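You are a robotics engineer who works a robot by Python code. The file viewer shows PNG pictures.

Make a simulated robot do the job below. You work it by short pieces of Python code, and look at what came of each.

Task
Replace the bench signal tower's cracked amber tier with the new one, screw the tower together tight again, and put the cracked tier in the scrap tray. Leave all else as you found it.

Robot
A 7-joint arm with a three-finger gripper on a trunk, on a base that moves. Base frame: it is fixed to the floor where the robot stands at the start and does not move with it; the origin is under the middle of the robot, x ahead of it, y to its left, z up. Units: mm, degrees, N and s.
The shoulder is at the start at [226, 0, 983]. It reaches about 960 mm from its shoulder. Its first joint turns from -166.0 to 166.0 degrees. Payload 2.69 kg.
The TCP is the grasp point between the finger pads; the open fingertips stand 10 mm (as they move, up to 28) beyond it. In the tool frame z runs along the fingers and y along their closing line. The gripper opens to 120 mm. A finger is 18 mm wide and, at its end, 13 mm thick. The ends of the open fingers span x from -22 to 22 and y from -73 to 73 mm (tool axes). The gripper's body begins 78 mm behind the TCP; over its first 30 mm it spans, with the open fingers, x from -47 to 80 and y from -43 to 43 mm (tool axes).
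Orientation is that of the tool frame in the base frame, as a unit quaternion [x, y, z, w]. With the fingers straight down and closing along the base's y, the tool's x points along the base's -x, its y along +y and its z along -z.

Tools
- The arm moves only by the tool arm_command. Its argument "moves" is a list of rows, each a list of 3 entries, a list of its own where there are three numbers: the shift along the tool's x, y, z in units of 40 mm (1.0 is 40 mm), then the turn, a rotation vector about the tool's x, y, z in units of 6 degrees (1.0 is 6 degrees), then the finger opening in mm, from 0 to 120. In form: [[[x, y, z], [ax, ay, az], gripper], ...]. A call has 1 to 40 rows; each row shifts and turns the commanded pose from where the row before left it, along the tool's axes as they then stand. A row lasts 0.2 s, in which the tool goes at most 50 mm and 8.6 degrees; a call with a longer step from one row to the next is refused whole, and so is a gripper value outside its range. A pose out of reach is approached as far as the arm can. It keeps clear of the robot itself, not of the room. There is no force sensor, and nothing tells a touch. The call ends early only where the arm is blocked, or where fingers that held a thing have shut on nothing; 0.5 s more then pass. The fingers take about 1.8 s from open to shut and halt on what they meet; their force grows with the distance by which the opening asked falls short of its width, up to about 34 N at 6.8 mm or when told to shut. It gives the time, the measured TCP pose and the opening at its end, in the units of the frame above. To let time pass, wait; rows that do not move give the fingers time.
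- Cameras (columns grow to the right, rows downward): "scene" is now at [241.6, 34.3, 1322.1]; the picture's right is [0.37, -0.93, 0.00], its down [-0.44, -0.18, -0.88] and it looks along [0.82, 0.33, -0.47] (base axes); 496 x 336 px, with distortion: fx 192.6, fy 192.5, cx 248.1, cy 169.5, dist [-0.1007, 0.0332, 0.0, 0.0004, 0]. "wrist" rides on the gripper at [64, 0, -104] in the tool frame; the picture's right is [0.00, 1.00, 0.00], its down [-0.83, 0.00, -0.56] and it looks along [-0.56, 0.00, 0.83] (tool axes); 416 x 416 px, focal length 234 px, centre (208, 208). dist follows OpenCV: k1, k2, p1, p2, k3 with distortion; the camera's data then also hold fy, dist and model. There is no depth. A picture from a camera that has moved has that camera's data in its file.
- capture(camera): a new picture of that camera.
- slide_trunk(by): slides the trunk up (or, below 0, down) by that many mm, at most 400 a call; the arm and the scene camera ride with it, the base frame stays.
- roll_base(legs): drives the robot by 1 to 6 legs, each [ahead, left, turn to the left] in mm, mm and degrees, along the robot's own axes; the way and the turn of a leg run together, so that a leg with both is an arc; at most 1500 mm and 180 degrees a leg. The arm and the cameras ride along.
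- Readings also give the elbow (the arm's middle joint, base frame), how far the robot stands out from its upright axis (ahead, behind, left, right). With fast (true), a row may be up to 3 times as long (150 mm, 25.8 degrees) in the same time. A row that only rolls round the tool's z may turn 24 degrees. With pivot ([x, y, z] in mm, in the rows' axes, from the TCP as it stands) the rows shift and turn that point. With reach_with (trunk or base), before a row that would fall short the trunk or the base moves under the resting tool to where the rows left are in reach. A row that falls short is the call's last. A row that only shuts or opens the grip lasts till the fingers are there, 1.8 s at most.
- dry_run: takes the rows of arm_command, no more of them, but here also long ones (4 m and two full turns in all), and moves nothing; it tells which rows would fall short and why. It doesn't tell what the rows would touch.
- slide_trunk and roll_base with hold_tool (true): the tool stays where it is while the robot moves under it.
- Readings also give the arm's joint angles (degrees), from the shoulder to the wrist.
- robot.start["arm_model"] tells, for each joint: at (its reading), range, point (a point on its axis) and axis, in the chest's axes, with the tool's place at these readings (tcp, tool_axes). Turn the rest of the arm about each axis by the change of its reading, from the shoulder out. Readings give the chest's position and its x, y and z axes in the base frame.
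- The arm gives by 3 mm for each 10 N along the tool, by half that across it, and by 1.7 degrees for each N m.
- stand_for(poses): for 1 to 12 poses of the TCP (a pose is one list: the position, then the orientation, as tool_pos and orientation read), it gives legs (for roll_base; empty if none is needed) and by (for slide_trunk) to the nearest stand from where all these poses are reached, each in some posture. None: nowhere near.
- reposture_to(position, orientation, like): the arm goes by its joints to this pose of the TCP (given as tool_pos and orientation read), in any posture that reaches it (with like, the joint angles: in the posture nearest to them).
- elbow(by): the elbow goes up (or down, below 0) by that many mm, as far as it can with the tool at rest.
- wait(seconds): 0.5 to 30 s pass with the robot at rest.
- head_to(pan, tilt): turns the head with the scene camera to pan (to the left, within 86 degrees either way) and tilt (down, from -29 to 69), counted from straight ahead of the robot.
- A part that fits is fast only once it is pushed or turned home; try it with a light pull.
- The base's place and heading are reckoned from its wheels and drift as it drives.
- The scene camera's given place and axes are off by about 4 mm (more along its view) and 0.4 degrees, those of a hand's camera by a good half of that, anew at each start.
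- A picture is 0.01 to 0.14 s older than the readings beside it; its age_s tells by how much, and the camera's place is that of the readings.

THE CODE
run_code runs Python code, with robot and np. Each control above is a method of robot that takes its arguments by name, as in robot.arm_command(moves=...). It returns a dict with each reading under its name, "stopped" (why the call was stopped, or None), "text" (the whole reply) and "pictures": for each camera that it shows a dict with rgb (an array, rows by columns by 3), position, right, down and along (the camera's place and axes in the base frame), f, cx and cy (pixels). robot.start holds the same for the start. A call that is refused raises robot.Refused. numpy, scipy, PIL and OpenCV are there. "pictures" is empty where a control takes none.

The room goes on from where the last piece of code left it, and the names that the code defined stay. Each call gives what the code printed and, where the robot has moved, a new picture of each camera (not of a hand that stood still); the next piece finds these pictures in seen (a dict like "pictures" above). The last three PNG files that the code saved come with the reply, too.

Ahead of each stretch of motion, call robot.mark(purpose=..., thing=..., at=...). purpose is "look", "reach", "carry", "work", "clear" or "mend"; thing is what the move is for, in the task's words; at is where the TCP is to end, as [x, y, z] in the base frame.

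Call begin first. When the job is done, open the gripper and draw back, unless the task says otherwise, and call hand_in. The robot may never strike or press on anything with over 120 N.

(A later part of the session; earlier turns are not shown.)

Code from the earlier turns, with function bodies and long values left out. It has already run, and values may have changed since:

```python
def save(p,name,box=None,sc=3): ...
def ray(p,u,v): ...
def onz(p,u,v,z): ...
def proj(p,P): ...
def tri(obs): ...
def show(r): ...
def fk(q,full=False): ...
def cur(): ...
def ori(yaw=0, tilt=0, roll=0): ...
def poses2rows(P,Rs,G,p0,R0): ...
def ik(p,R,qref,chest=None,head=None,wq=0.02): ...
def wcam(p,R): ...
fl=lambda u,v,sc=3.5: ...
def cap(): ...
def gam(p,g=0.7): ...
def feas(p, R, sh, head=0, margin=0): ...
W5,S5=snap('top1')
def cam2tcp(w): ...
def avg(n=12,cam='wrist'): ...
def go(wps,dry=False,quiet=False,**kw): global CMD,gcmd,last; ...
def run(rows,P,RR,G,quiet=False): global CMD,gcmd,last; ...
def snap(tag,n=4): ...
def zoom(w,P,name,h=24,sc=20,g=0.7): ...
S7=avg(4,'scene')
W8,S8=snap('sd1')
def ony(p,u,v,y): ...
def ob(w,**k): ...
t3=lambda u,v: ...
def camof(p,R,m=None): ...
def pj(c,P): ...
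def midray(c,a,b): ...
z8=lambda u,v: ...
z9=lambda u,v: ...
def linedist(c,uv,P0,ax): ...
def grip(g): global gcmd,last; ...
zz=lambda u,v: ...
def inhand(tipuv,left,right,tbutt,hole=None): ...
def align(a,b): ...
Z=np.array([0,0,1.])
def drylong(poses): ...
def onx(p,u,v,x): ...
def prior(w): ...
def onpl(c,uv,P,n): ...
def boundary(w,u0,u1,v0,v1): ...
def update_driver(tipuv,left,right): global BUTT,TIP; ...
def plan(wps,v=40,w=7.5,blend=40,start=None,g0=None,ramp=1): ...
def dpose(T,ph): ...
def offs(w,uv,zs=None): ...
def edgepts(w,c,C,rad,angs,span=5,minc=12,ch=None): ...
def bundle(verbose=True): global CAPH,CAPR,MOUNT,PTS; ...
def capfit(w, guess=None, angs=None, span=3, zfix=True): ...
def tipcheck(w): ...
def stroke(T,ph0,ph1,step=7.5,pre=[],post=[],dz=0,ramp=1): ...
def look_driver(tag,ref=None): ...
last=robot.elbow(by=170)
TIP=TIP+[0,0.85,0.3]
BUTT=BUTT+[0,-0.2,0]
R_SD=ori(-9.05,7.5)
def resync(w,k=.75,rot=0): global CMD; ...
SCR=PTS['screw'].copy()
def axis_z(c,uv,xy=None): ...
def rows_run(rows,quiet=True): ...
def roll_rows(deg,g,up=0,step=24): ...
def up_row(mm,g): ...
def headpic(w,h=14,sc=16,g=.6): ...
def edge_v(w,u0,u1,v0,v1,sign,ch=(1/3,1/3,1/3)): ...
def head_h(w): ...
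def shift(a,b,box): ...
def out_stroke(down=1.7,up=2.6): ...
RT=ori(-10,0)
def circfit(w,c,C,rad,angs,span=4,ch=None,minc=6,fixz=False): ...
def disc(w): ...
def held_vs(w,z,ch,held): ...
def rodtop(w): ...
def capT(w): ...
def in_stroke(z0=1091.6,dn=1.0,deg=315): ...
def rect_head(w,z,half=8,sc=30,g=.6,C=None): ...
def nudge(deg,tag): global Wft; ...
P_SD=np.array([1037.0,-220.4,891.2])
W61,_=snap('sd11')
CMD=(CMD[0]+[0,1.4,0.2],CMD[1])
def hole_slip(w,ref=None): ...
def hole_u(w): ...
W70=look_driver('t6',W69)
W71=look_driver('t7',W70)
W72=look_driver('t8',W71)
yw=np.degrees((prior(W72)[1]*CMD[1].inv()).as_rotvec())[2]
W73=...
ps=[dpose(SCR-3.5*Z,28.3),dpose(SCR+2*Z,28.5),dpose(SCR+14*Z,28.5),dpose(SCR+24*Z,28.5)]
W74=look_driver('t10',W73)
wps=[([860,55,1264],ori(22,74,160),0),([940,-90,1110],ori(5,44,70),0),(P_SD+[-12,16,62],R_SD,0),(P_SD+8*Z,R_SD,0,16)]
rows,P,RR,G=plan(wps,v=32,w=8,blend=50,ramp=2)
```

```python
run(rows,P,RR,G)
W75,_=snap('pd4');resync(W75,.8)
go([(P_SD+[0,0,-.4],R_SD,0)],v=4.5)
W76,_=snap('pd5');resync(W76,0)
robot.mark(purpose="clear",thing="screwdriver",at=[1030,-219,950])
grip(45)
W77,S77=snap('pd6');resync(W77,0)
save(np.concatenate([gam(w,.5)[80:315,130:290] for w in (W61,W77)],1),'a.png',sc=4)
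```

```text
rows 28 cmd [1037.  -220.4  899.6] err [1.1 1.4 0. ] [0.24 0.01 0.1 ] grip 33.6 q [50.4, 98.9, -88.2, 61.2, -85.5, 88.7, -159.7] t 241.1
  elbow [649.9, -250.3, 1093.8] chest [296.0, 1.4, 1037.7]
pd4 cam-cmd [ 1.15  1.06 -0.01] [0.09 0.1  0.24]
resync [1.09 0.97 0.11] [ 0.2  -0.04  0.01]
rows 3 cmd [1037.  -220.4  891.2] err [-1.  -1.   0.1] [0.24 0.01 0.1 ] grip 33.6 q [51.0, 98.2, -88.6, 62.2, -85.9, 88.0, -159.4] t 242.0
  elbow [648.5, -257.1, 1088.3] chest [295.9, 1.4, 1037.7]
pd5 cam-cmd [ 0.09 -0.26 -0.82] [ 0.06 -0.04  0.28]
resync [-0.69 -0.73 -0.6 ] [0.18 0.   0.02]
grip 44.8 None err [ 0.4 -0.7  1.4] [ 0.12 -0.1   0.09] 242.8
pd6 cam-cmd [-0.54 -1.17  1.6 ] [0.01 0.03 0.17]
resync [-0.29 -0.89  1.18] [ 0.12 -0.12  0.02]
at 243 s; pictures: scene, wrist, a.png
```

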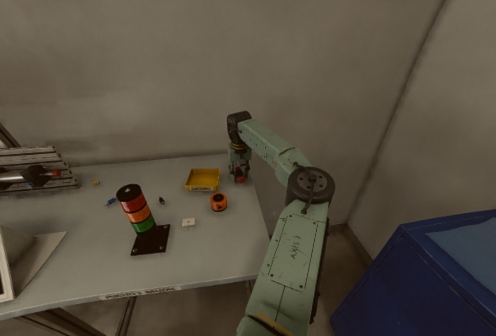

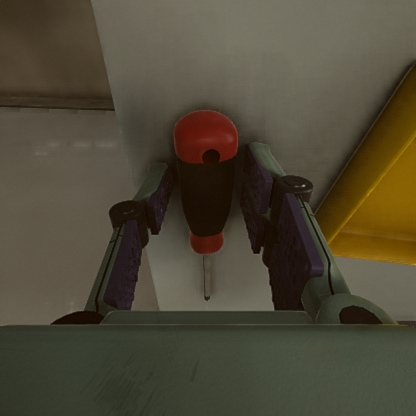

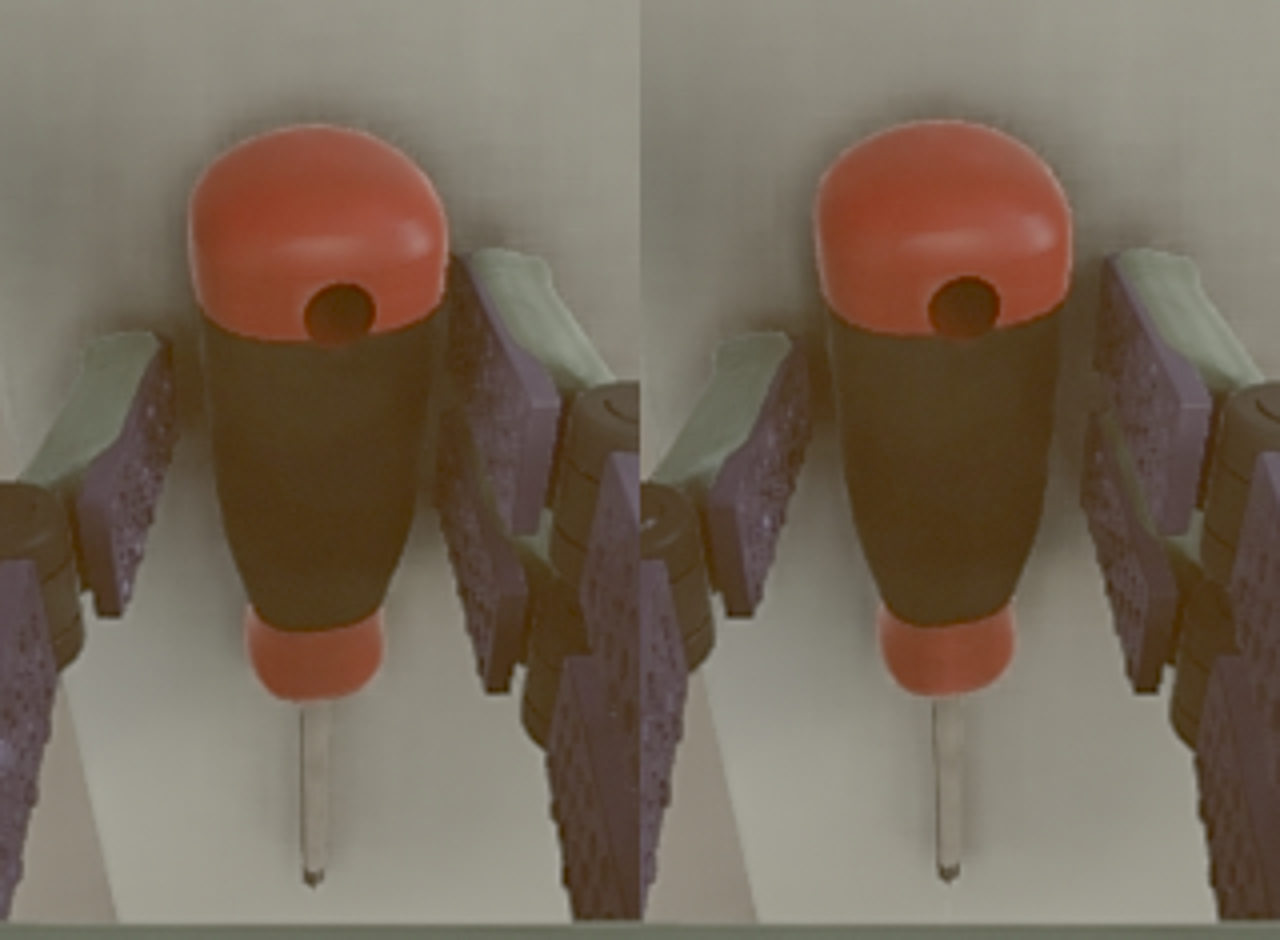

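```python
for z in (885,895):
    q_=np.array([onz(W5['c'],*t3(*uv),z) for uv in [(569,793),(655,891),(818,830),(750,716)]]);print(z,q_,q_.mean(0),[onz(W8['c'],*t3(*uv),z) for uv in [(748,490),(1195,458)]])
print([onz(W8['c'],*t3(*uv),862) for uv in [(765,430),(1140,400)]],[onz(W5['c'],*t3(*uv),862) for uv in [(657,858),(794,806)]])
robot.mark(purpose="reach",thing="cracked amber tier",at=[905,-100,895])
PC=np.array([905.8,-100.2,0])
go([(P_SD+[-6,1,70],ori(-9.3,5),55),(PC+Z*962,RT,78),(PC+Z*896,RT,78,22)],v=40,blend=25)
W78,_=snap('c1');resync(W78,.8);print(disc(W78))
save(gam(W78,.6),'a.png',sc=2.5)
```

```text
885 [[ 990.38 -112.64  885.  ]
 [1101.06 -152.21  885.  ]
 [1140.38  -30.93  885.  ]
 [1031.83    9.61  885.  ]] [1065.91  -71.54  885.  ] [array([1100.61, -152.38,  885.  ]), array([1144.48,  -27.79,  885.  ])]
895 [[ 984.24 -103.72  895.  ]
 [1091.46 -142.06  895.  ]
 [1129.54  -24.58  895.  ]
 [1024.4    14.7   895.  ]] [1057.41  -63.92  895.  ] [array([1092.07, -150.92,  895.  ]), array([1133.38,  -33.62,  895.  ])]
[array([1098.38, -143.31,  862.  ]), array([1136.72,  -33.43,  862.  ])] [array([1097.68, -145.  ,  862.  ]), array([1133.11,  -39.92,  862.  ])]
rows 11 cmd [ 905.8 -100.2  896. ] err [-1.   0.  -2.3] [ 0.21 -0.25  0.13] grip 78.0 q [61.0, 100.8, -85.7, 97.9, -78.7, 92.5, -132.6] t 245.4
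  elbow [596.3, -290.9, 1104.2] chest [296.5, 0.2, 1036.3]
c1 cam-cmd [-0.13  1.12 -0.87] [ 0.15 -0.15  0.41]
resync [-0.79  0.59 -1.66] [ 0.17 -0.21  0.13]
[-1.53  0.06 -7.27]
at 245 s; pictures: scene, wrist, a.png
```

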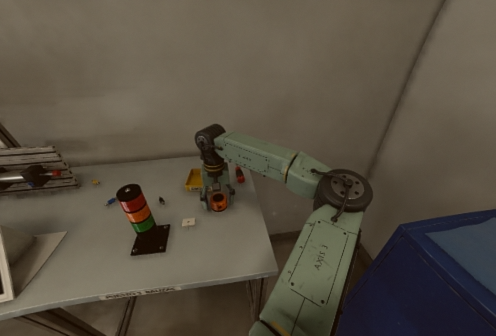

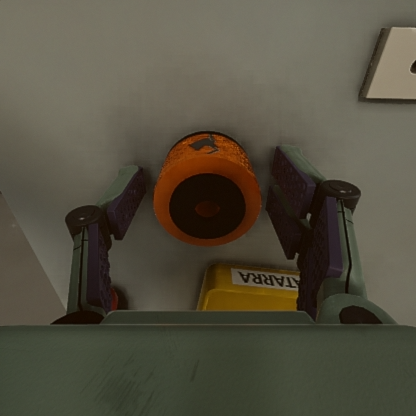

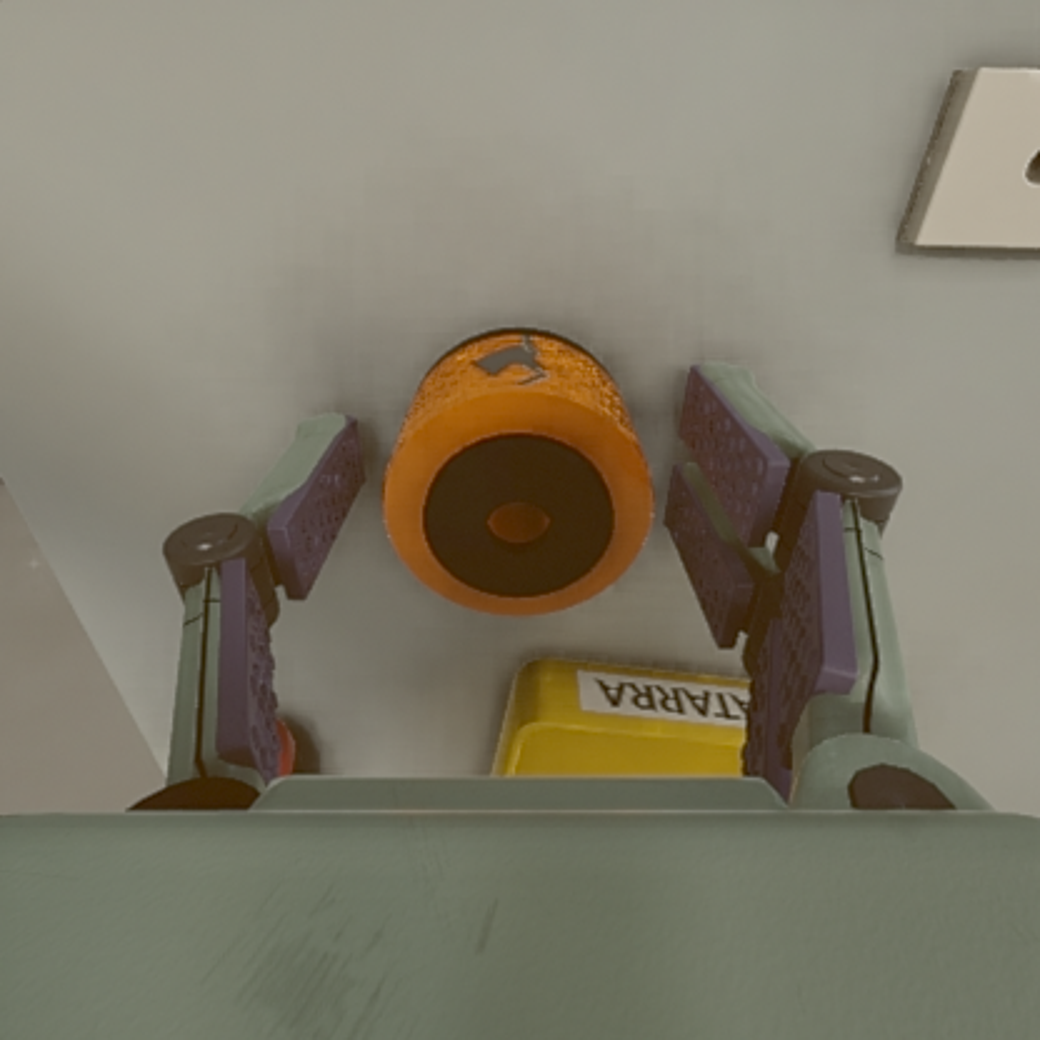

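```python
grip(0);W79,_=snap('c2')
PTR=np.array([1063,-70.5,0]);RTR=ori(-19,0)
robot.mark(purpose="carry",thing="cracked amber tier",at=[1063,-70,898])
wps=[(PC+Z*958,RT,0,28),(PTR+Z*955,RTR,0),(PTR+Z*904,RTR,0,18)]
go(wps,dry=True,v=38,blend=28);go(wps,v=38,blend=28)
W80,_=snap('c3');resync(W80,.8)
go([(PTR+Z*896.8,RTR,0)],v=3)
W81,_=snap('c4');resync(W81,0);print(disc(W79),disc(W81))
save(gam(W81,.6),'a.png',sc=2.5)
```

```text
grip 57.5 None err [-0.67 -0.67 -1.07] [ 0.21 -0.25  0.13] 246.6
c2 cam-cmd [0.24 0.43 0.39] [ 0.15 -0.17  0.41]
11 every row is in reach
rows 11 cmd [1063.   -70.5  904. ] err [ 0.1 -0.1  1.3] [ 0.09 -0.13 -0.  ] grip 57.5 q [32.5, 100.3, -90.8, 52.1, -81.4, 95.4, -141.1] t 249.2
  elbow [711.9, -160.0, 1098.9] chest [296.6, 0.3, 1036.2]
c3 cam-cmd [ 0.38 -0.98 -0.64] [ 0.09 -0.09  0.27]
resync [ 0.19 -0.56  0.56] [ 0.08 -0.21  0.  ]
rows 4 cmd [1063.   -70.5  896.8] err [-0.6 -0.7  2.1] [ 0.21 -0.15 -0.  ] grip 57.5 q [32.8, 99.8, -91.0, 52.8, -81.5, 94.9, -140.8] t 250.2
  elbow [710.7, -160.4, 1095.3] chest [296.3, 0.3, 1036.3]
c4 cam-cmd [-1.21  1.65  2.39] [ 0.31 -0.18  0.4 ]
resync [-0.88  0.29  1.95] [ 0.18 -0.17  0.02]
[-1.85  0.48 -7.35] [-1.75  0.44 -7.43]
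at 250 s; pictures: scene, wrist, a.png
```

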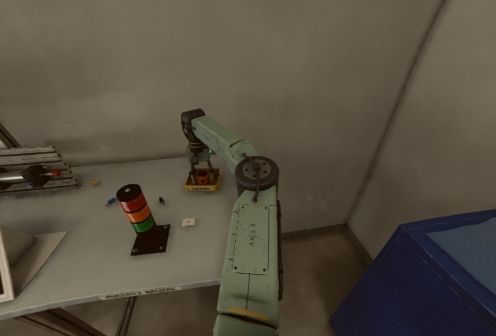

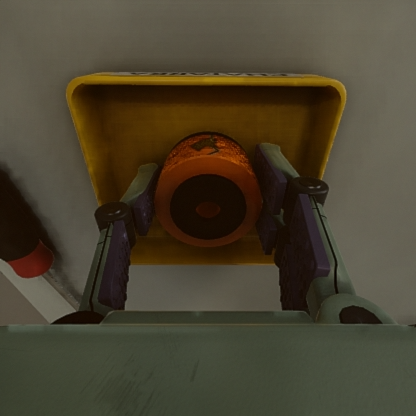

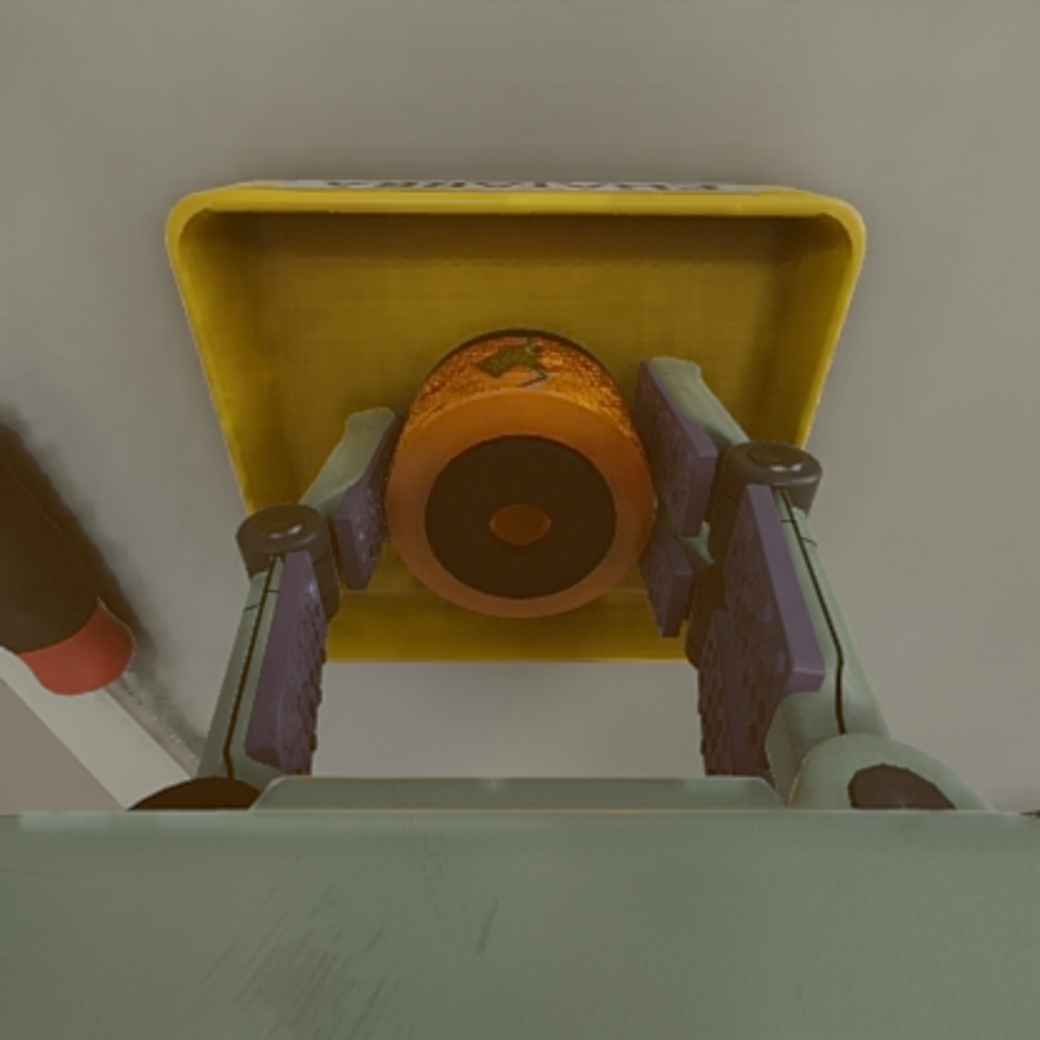

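```python
robot.mark(purpose="clear",thing="cracked amber tier",at=[750,-30,1070])
rows_run(up_row(1.2,50)+[[[0,0,0],[0,0,0],68]])
wps=[(PTR+Z*975,RTR,68,26),([750,-30,1070],ori(28,18),120)]
go(wps,dry=True,blend=25);go(wps,blend=25)
W82,S82=snap('end')
save(gam(W82,.65)[::-1,::-1],'a.png',sc=3.2);save(np.concatenate([gam(S7)[130:300,40:300],gam(S82)[130:300,40:300]],0),'b.png',sc=4)
zoom(camof(*prior(W82))|{'rgb':W82['rgb']},SCR-45*Z,'c.png',65,8)
```

```text
rows 2 cmd [1063.   -70.5  898. ] err [-0.6 -0.8  0.8] [ 0.21 -0.15 -0.  ] grip 68.6 q [32.9, 99.8, -91.0, 52.9, -81.5, 94.9, -140.7] t 251.1
13 every row is in reach
rows 13 cmd [ 750.  -30. 1070.] err [ 0.6  0.4 -1.7] [-0.23 -0.19 -0.4 ] grip 119.5 q [77.9, 103.6, -50.6, 125.6, -63.6, 96.0, -150.4] t 254.2
  elbow [495.6, -331.8, 1141.2] chest [295.1, 0.3, 1034.9]
end cam-cmd [ 1.89  0.32 -2.04] [-0.36 -0.25 -0.17]
c.png box (231, 184, 361, 314) sc 8 uv 296.1479379169881 249.78455919110777
at 254 s; pictures: scene, wrist, a.png, b.png, c.png
```

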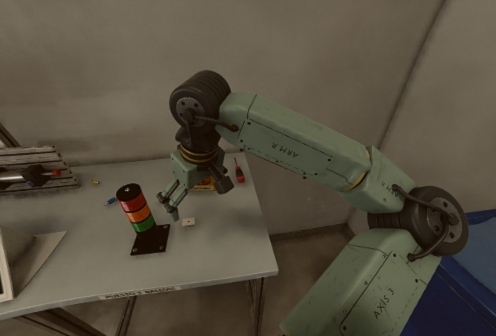

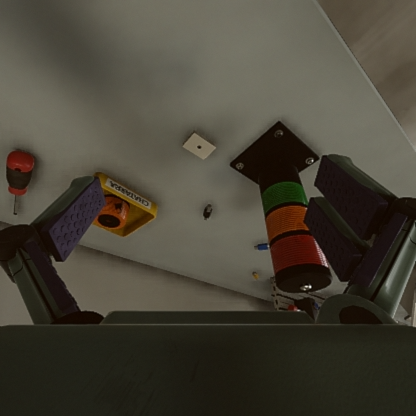

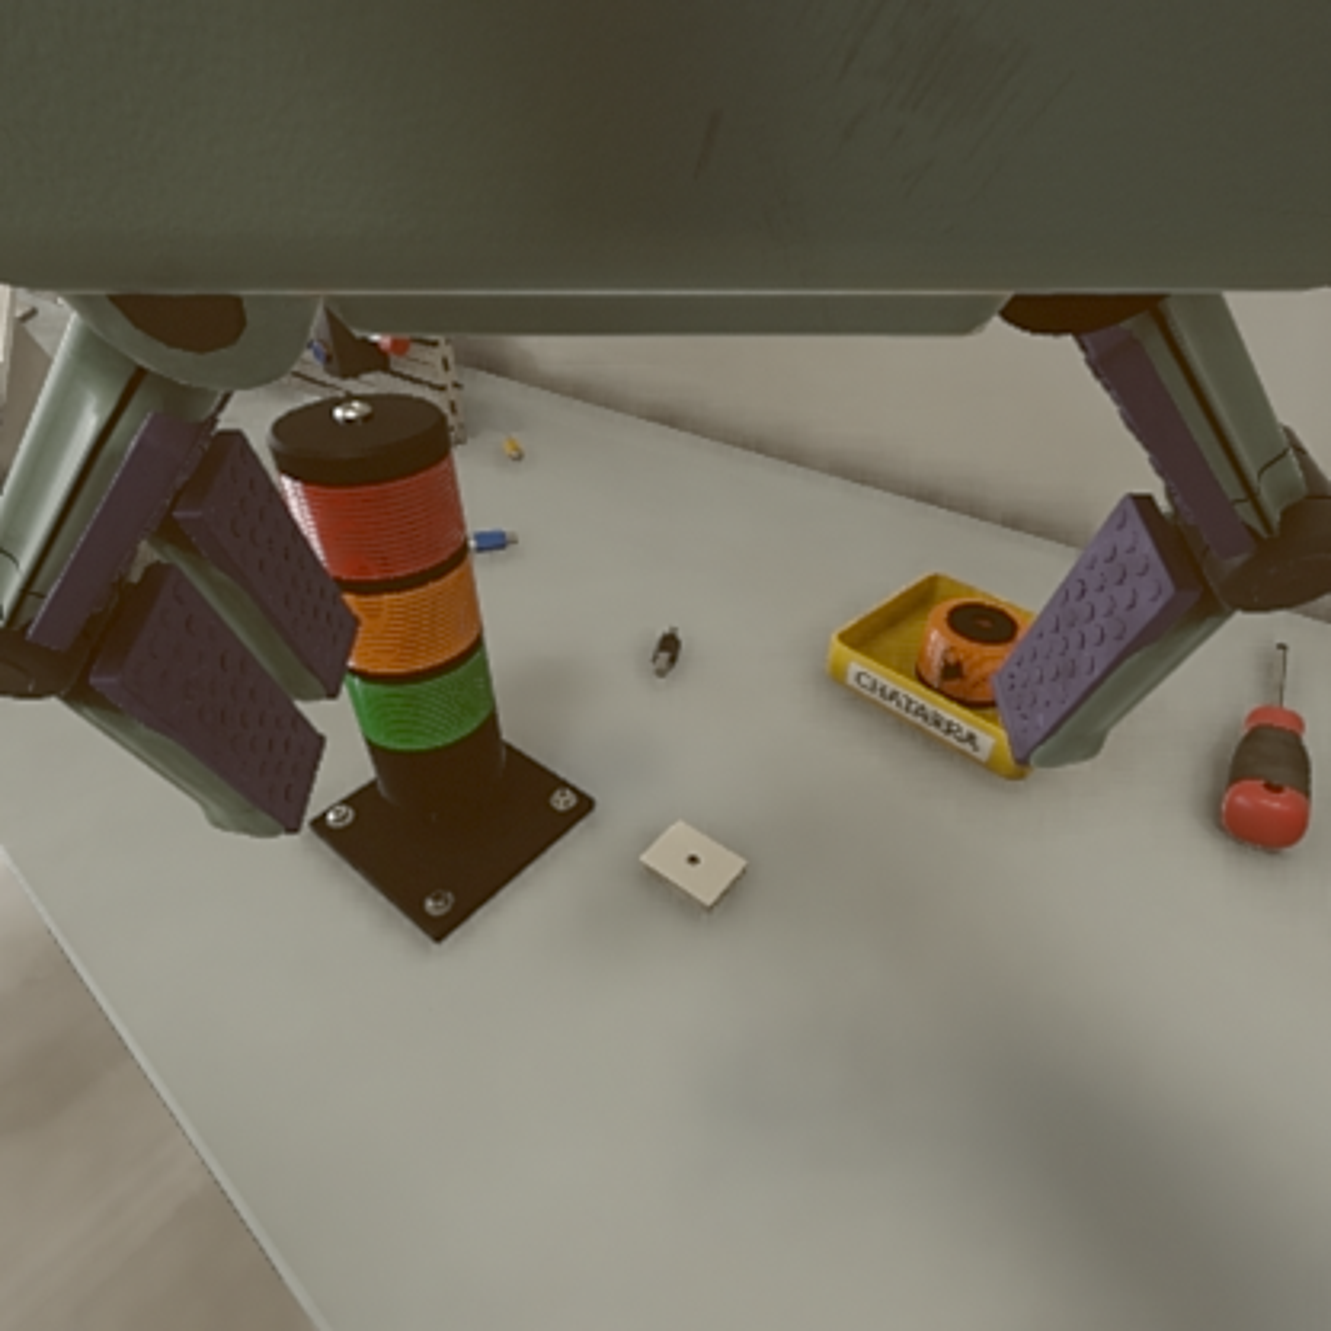

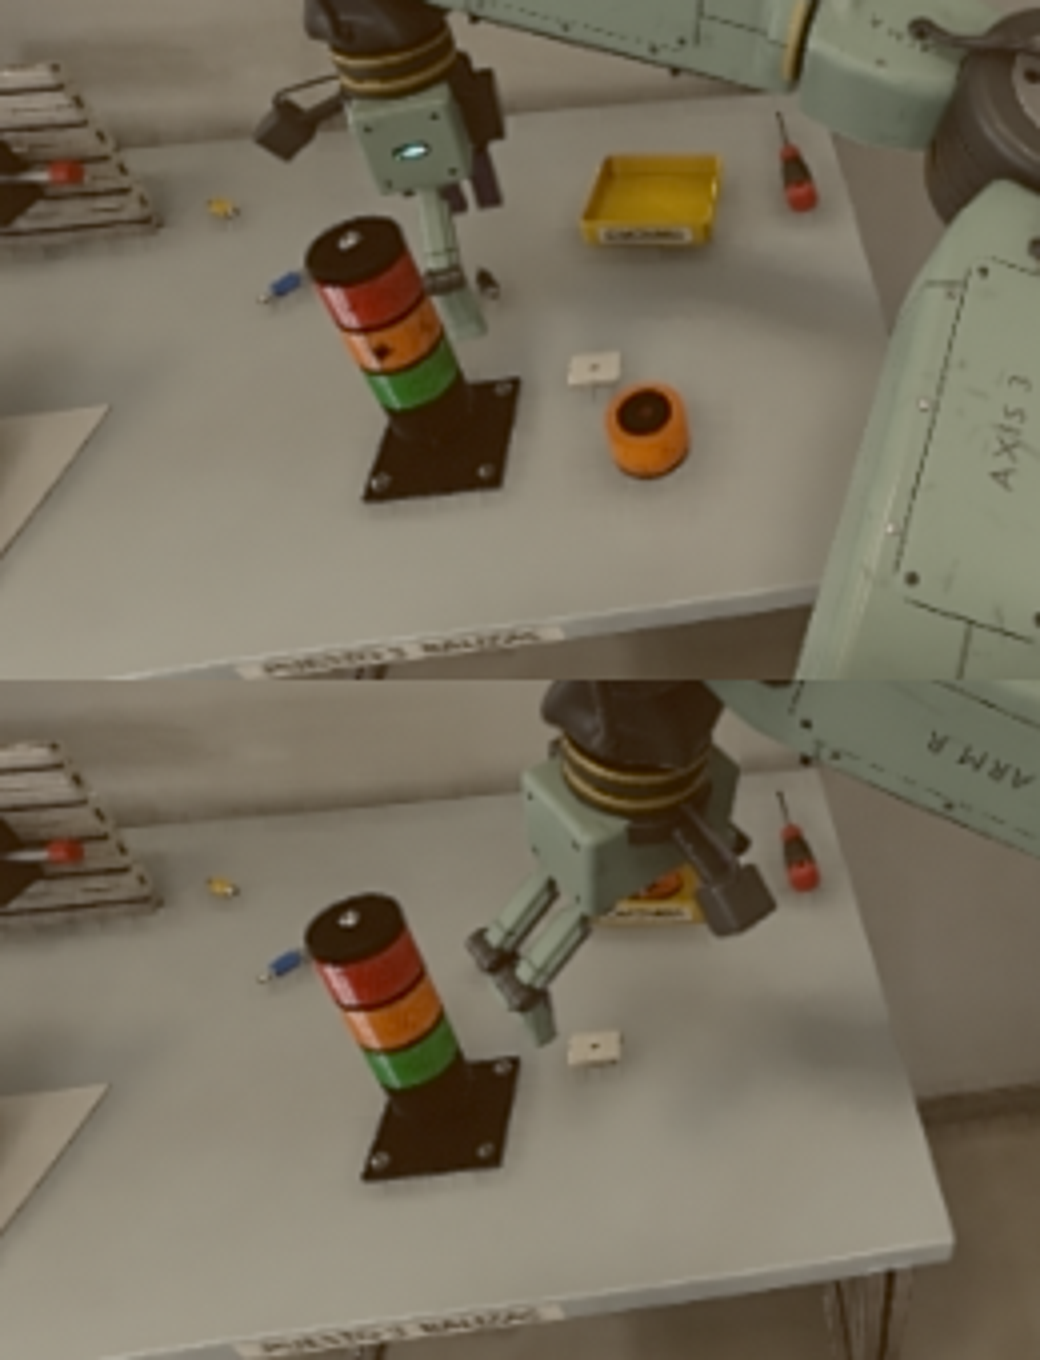

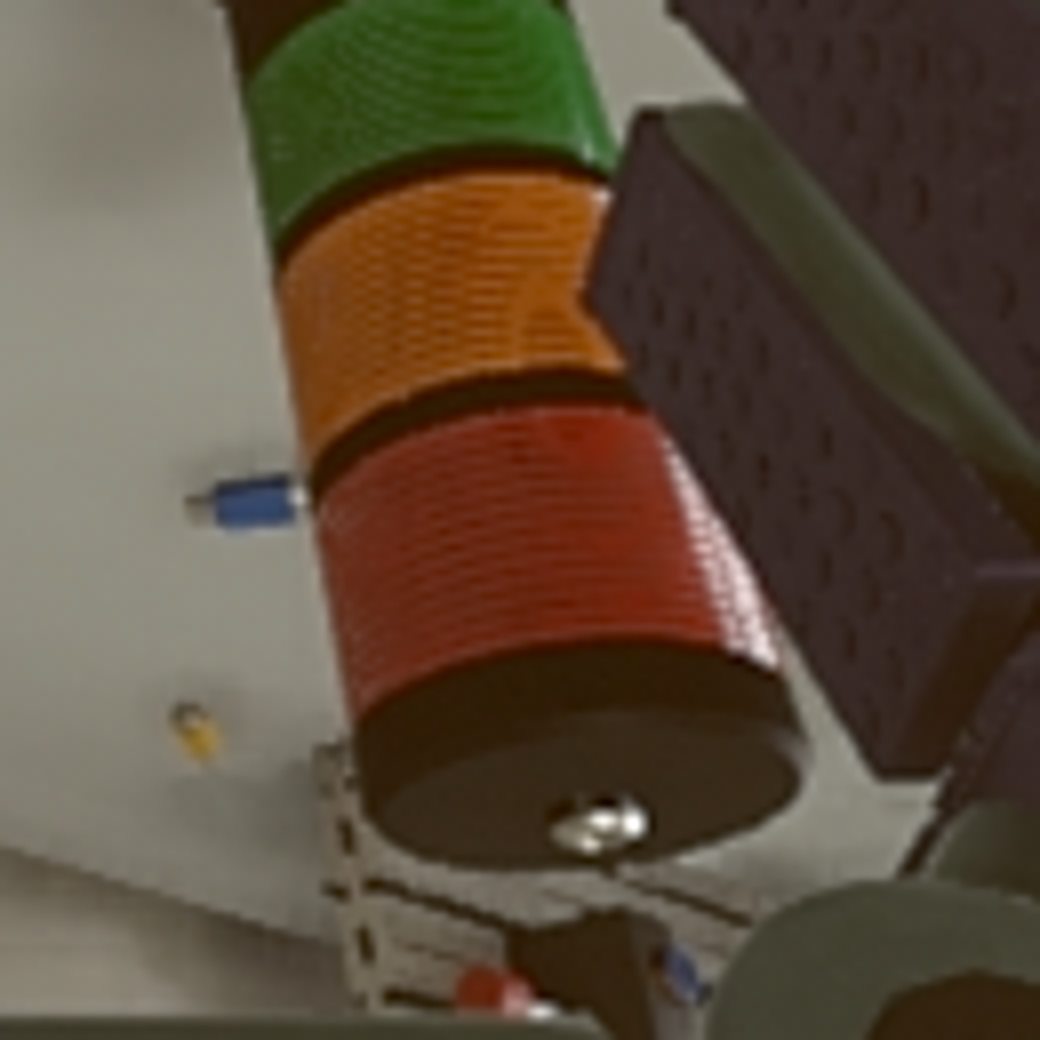

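Request:
hand_in()

```text
Handed in.
```

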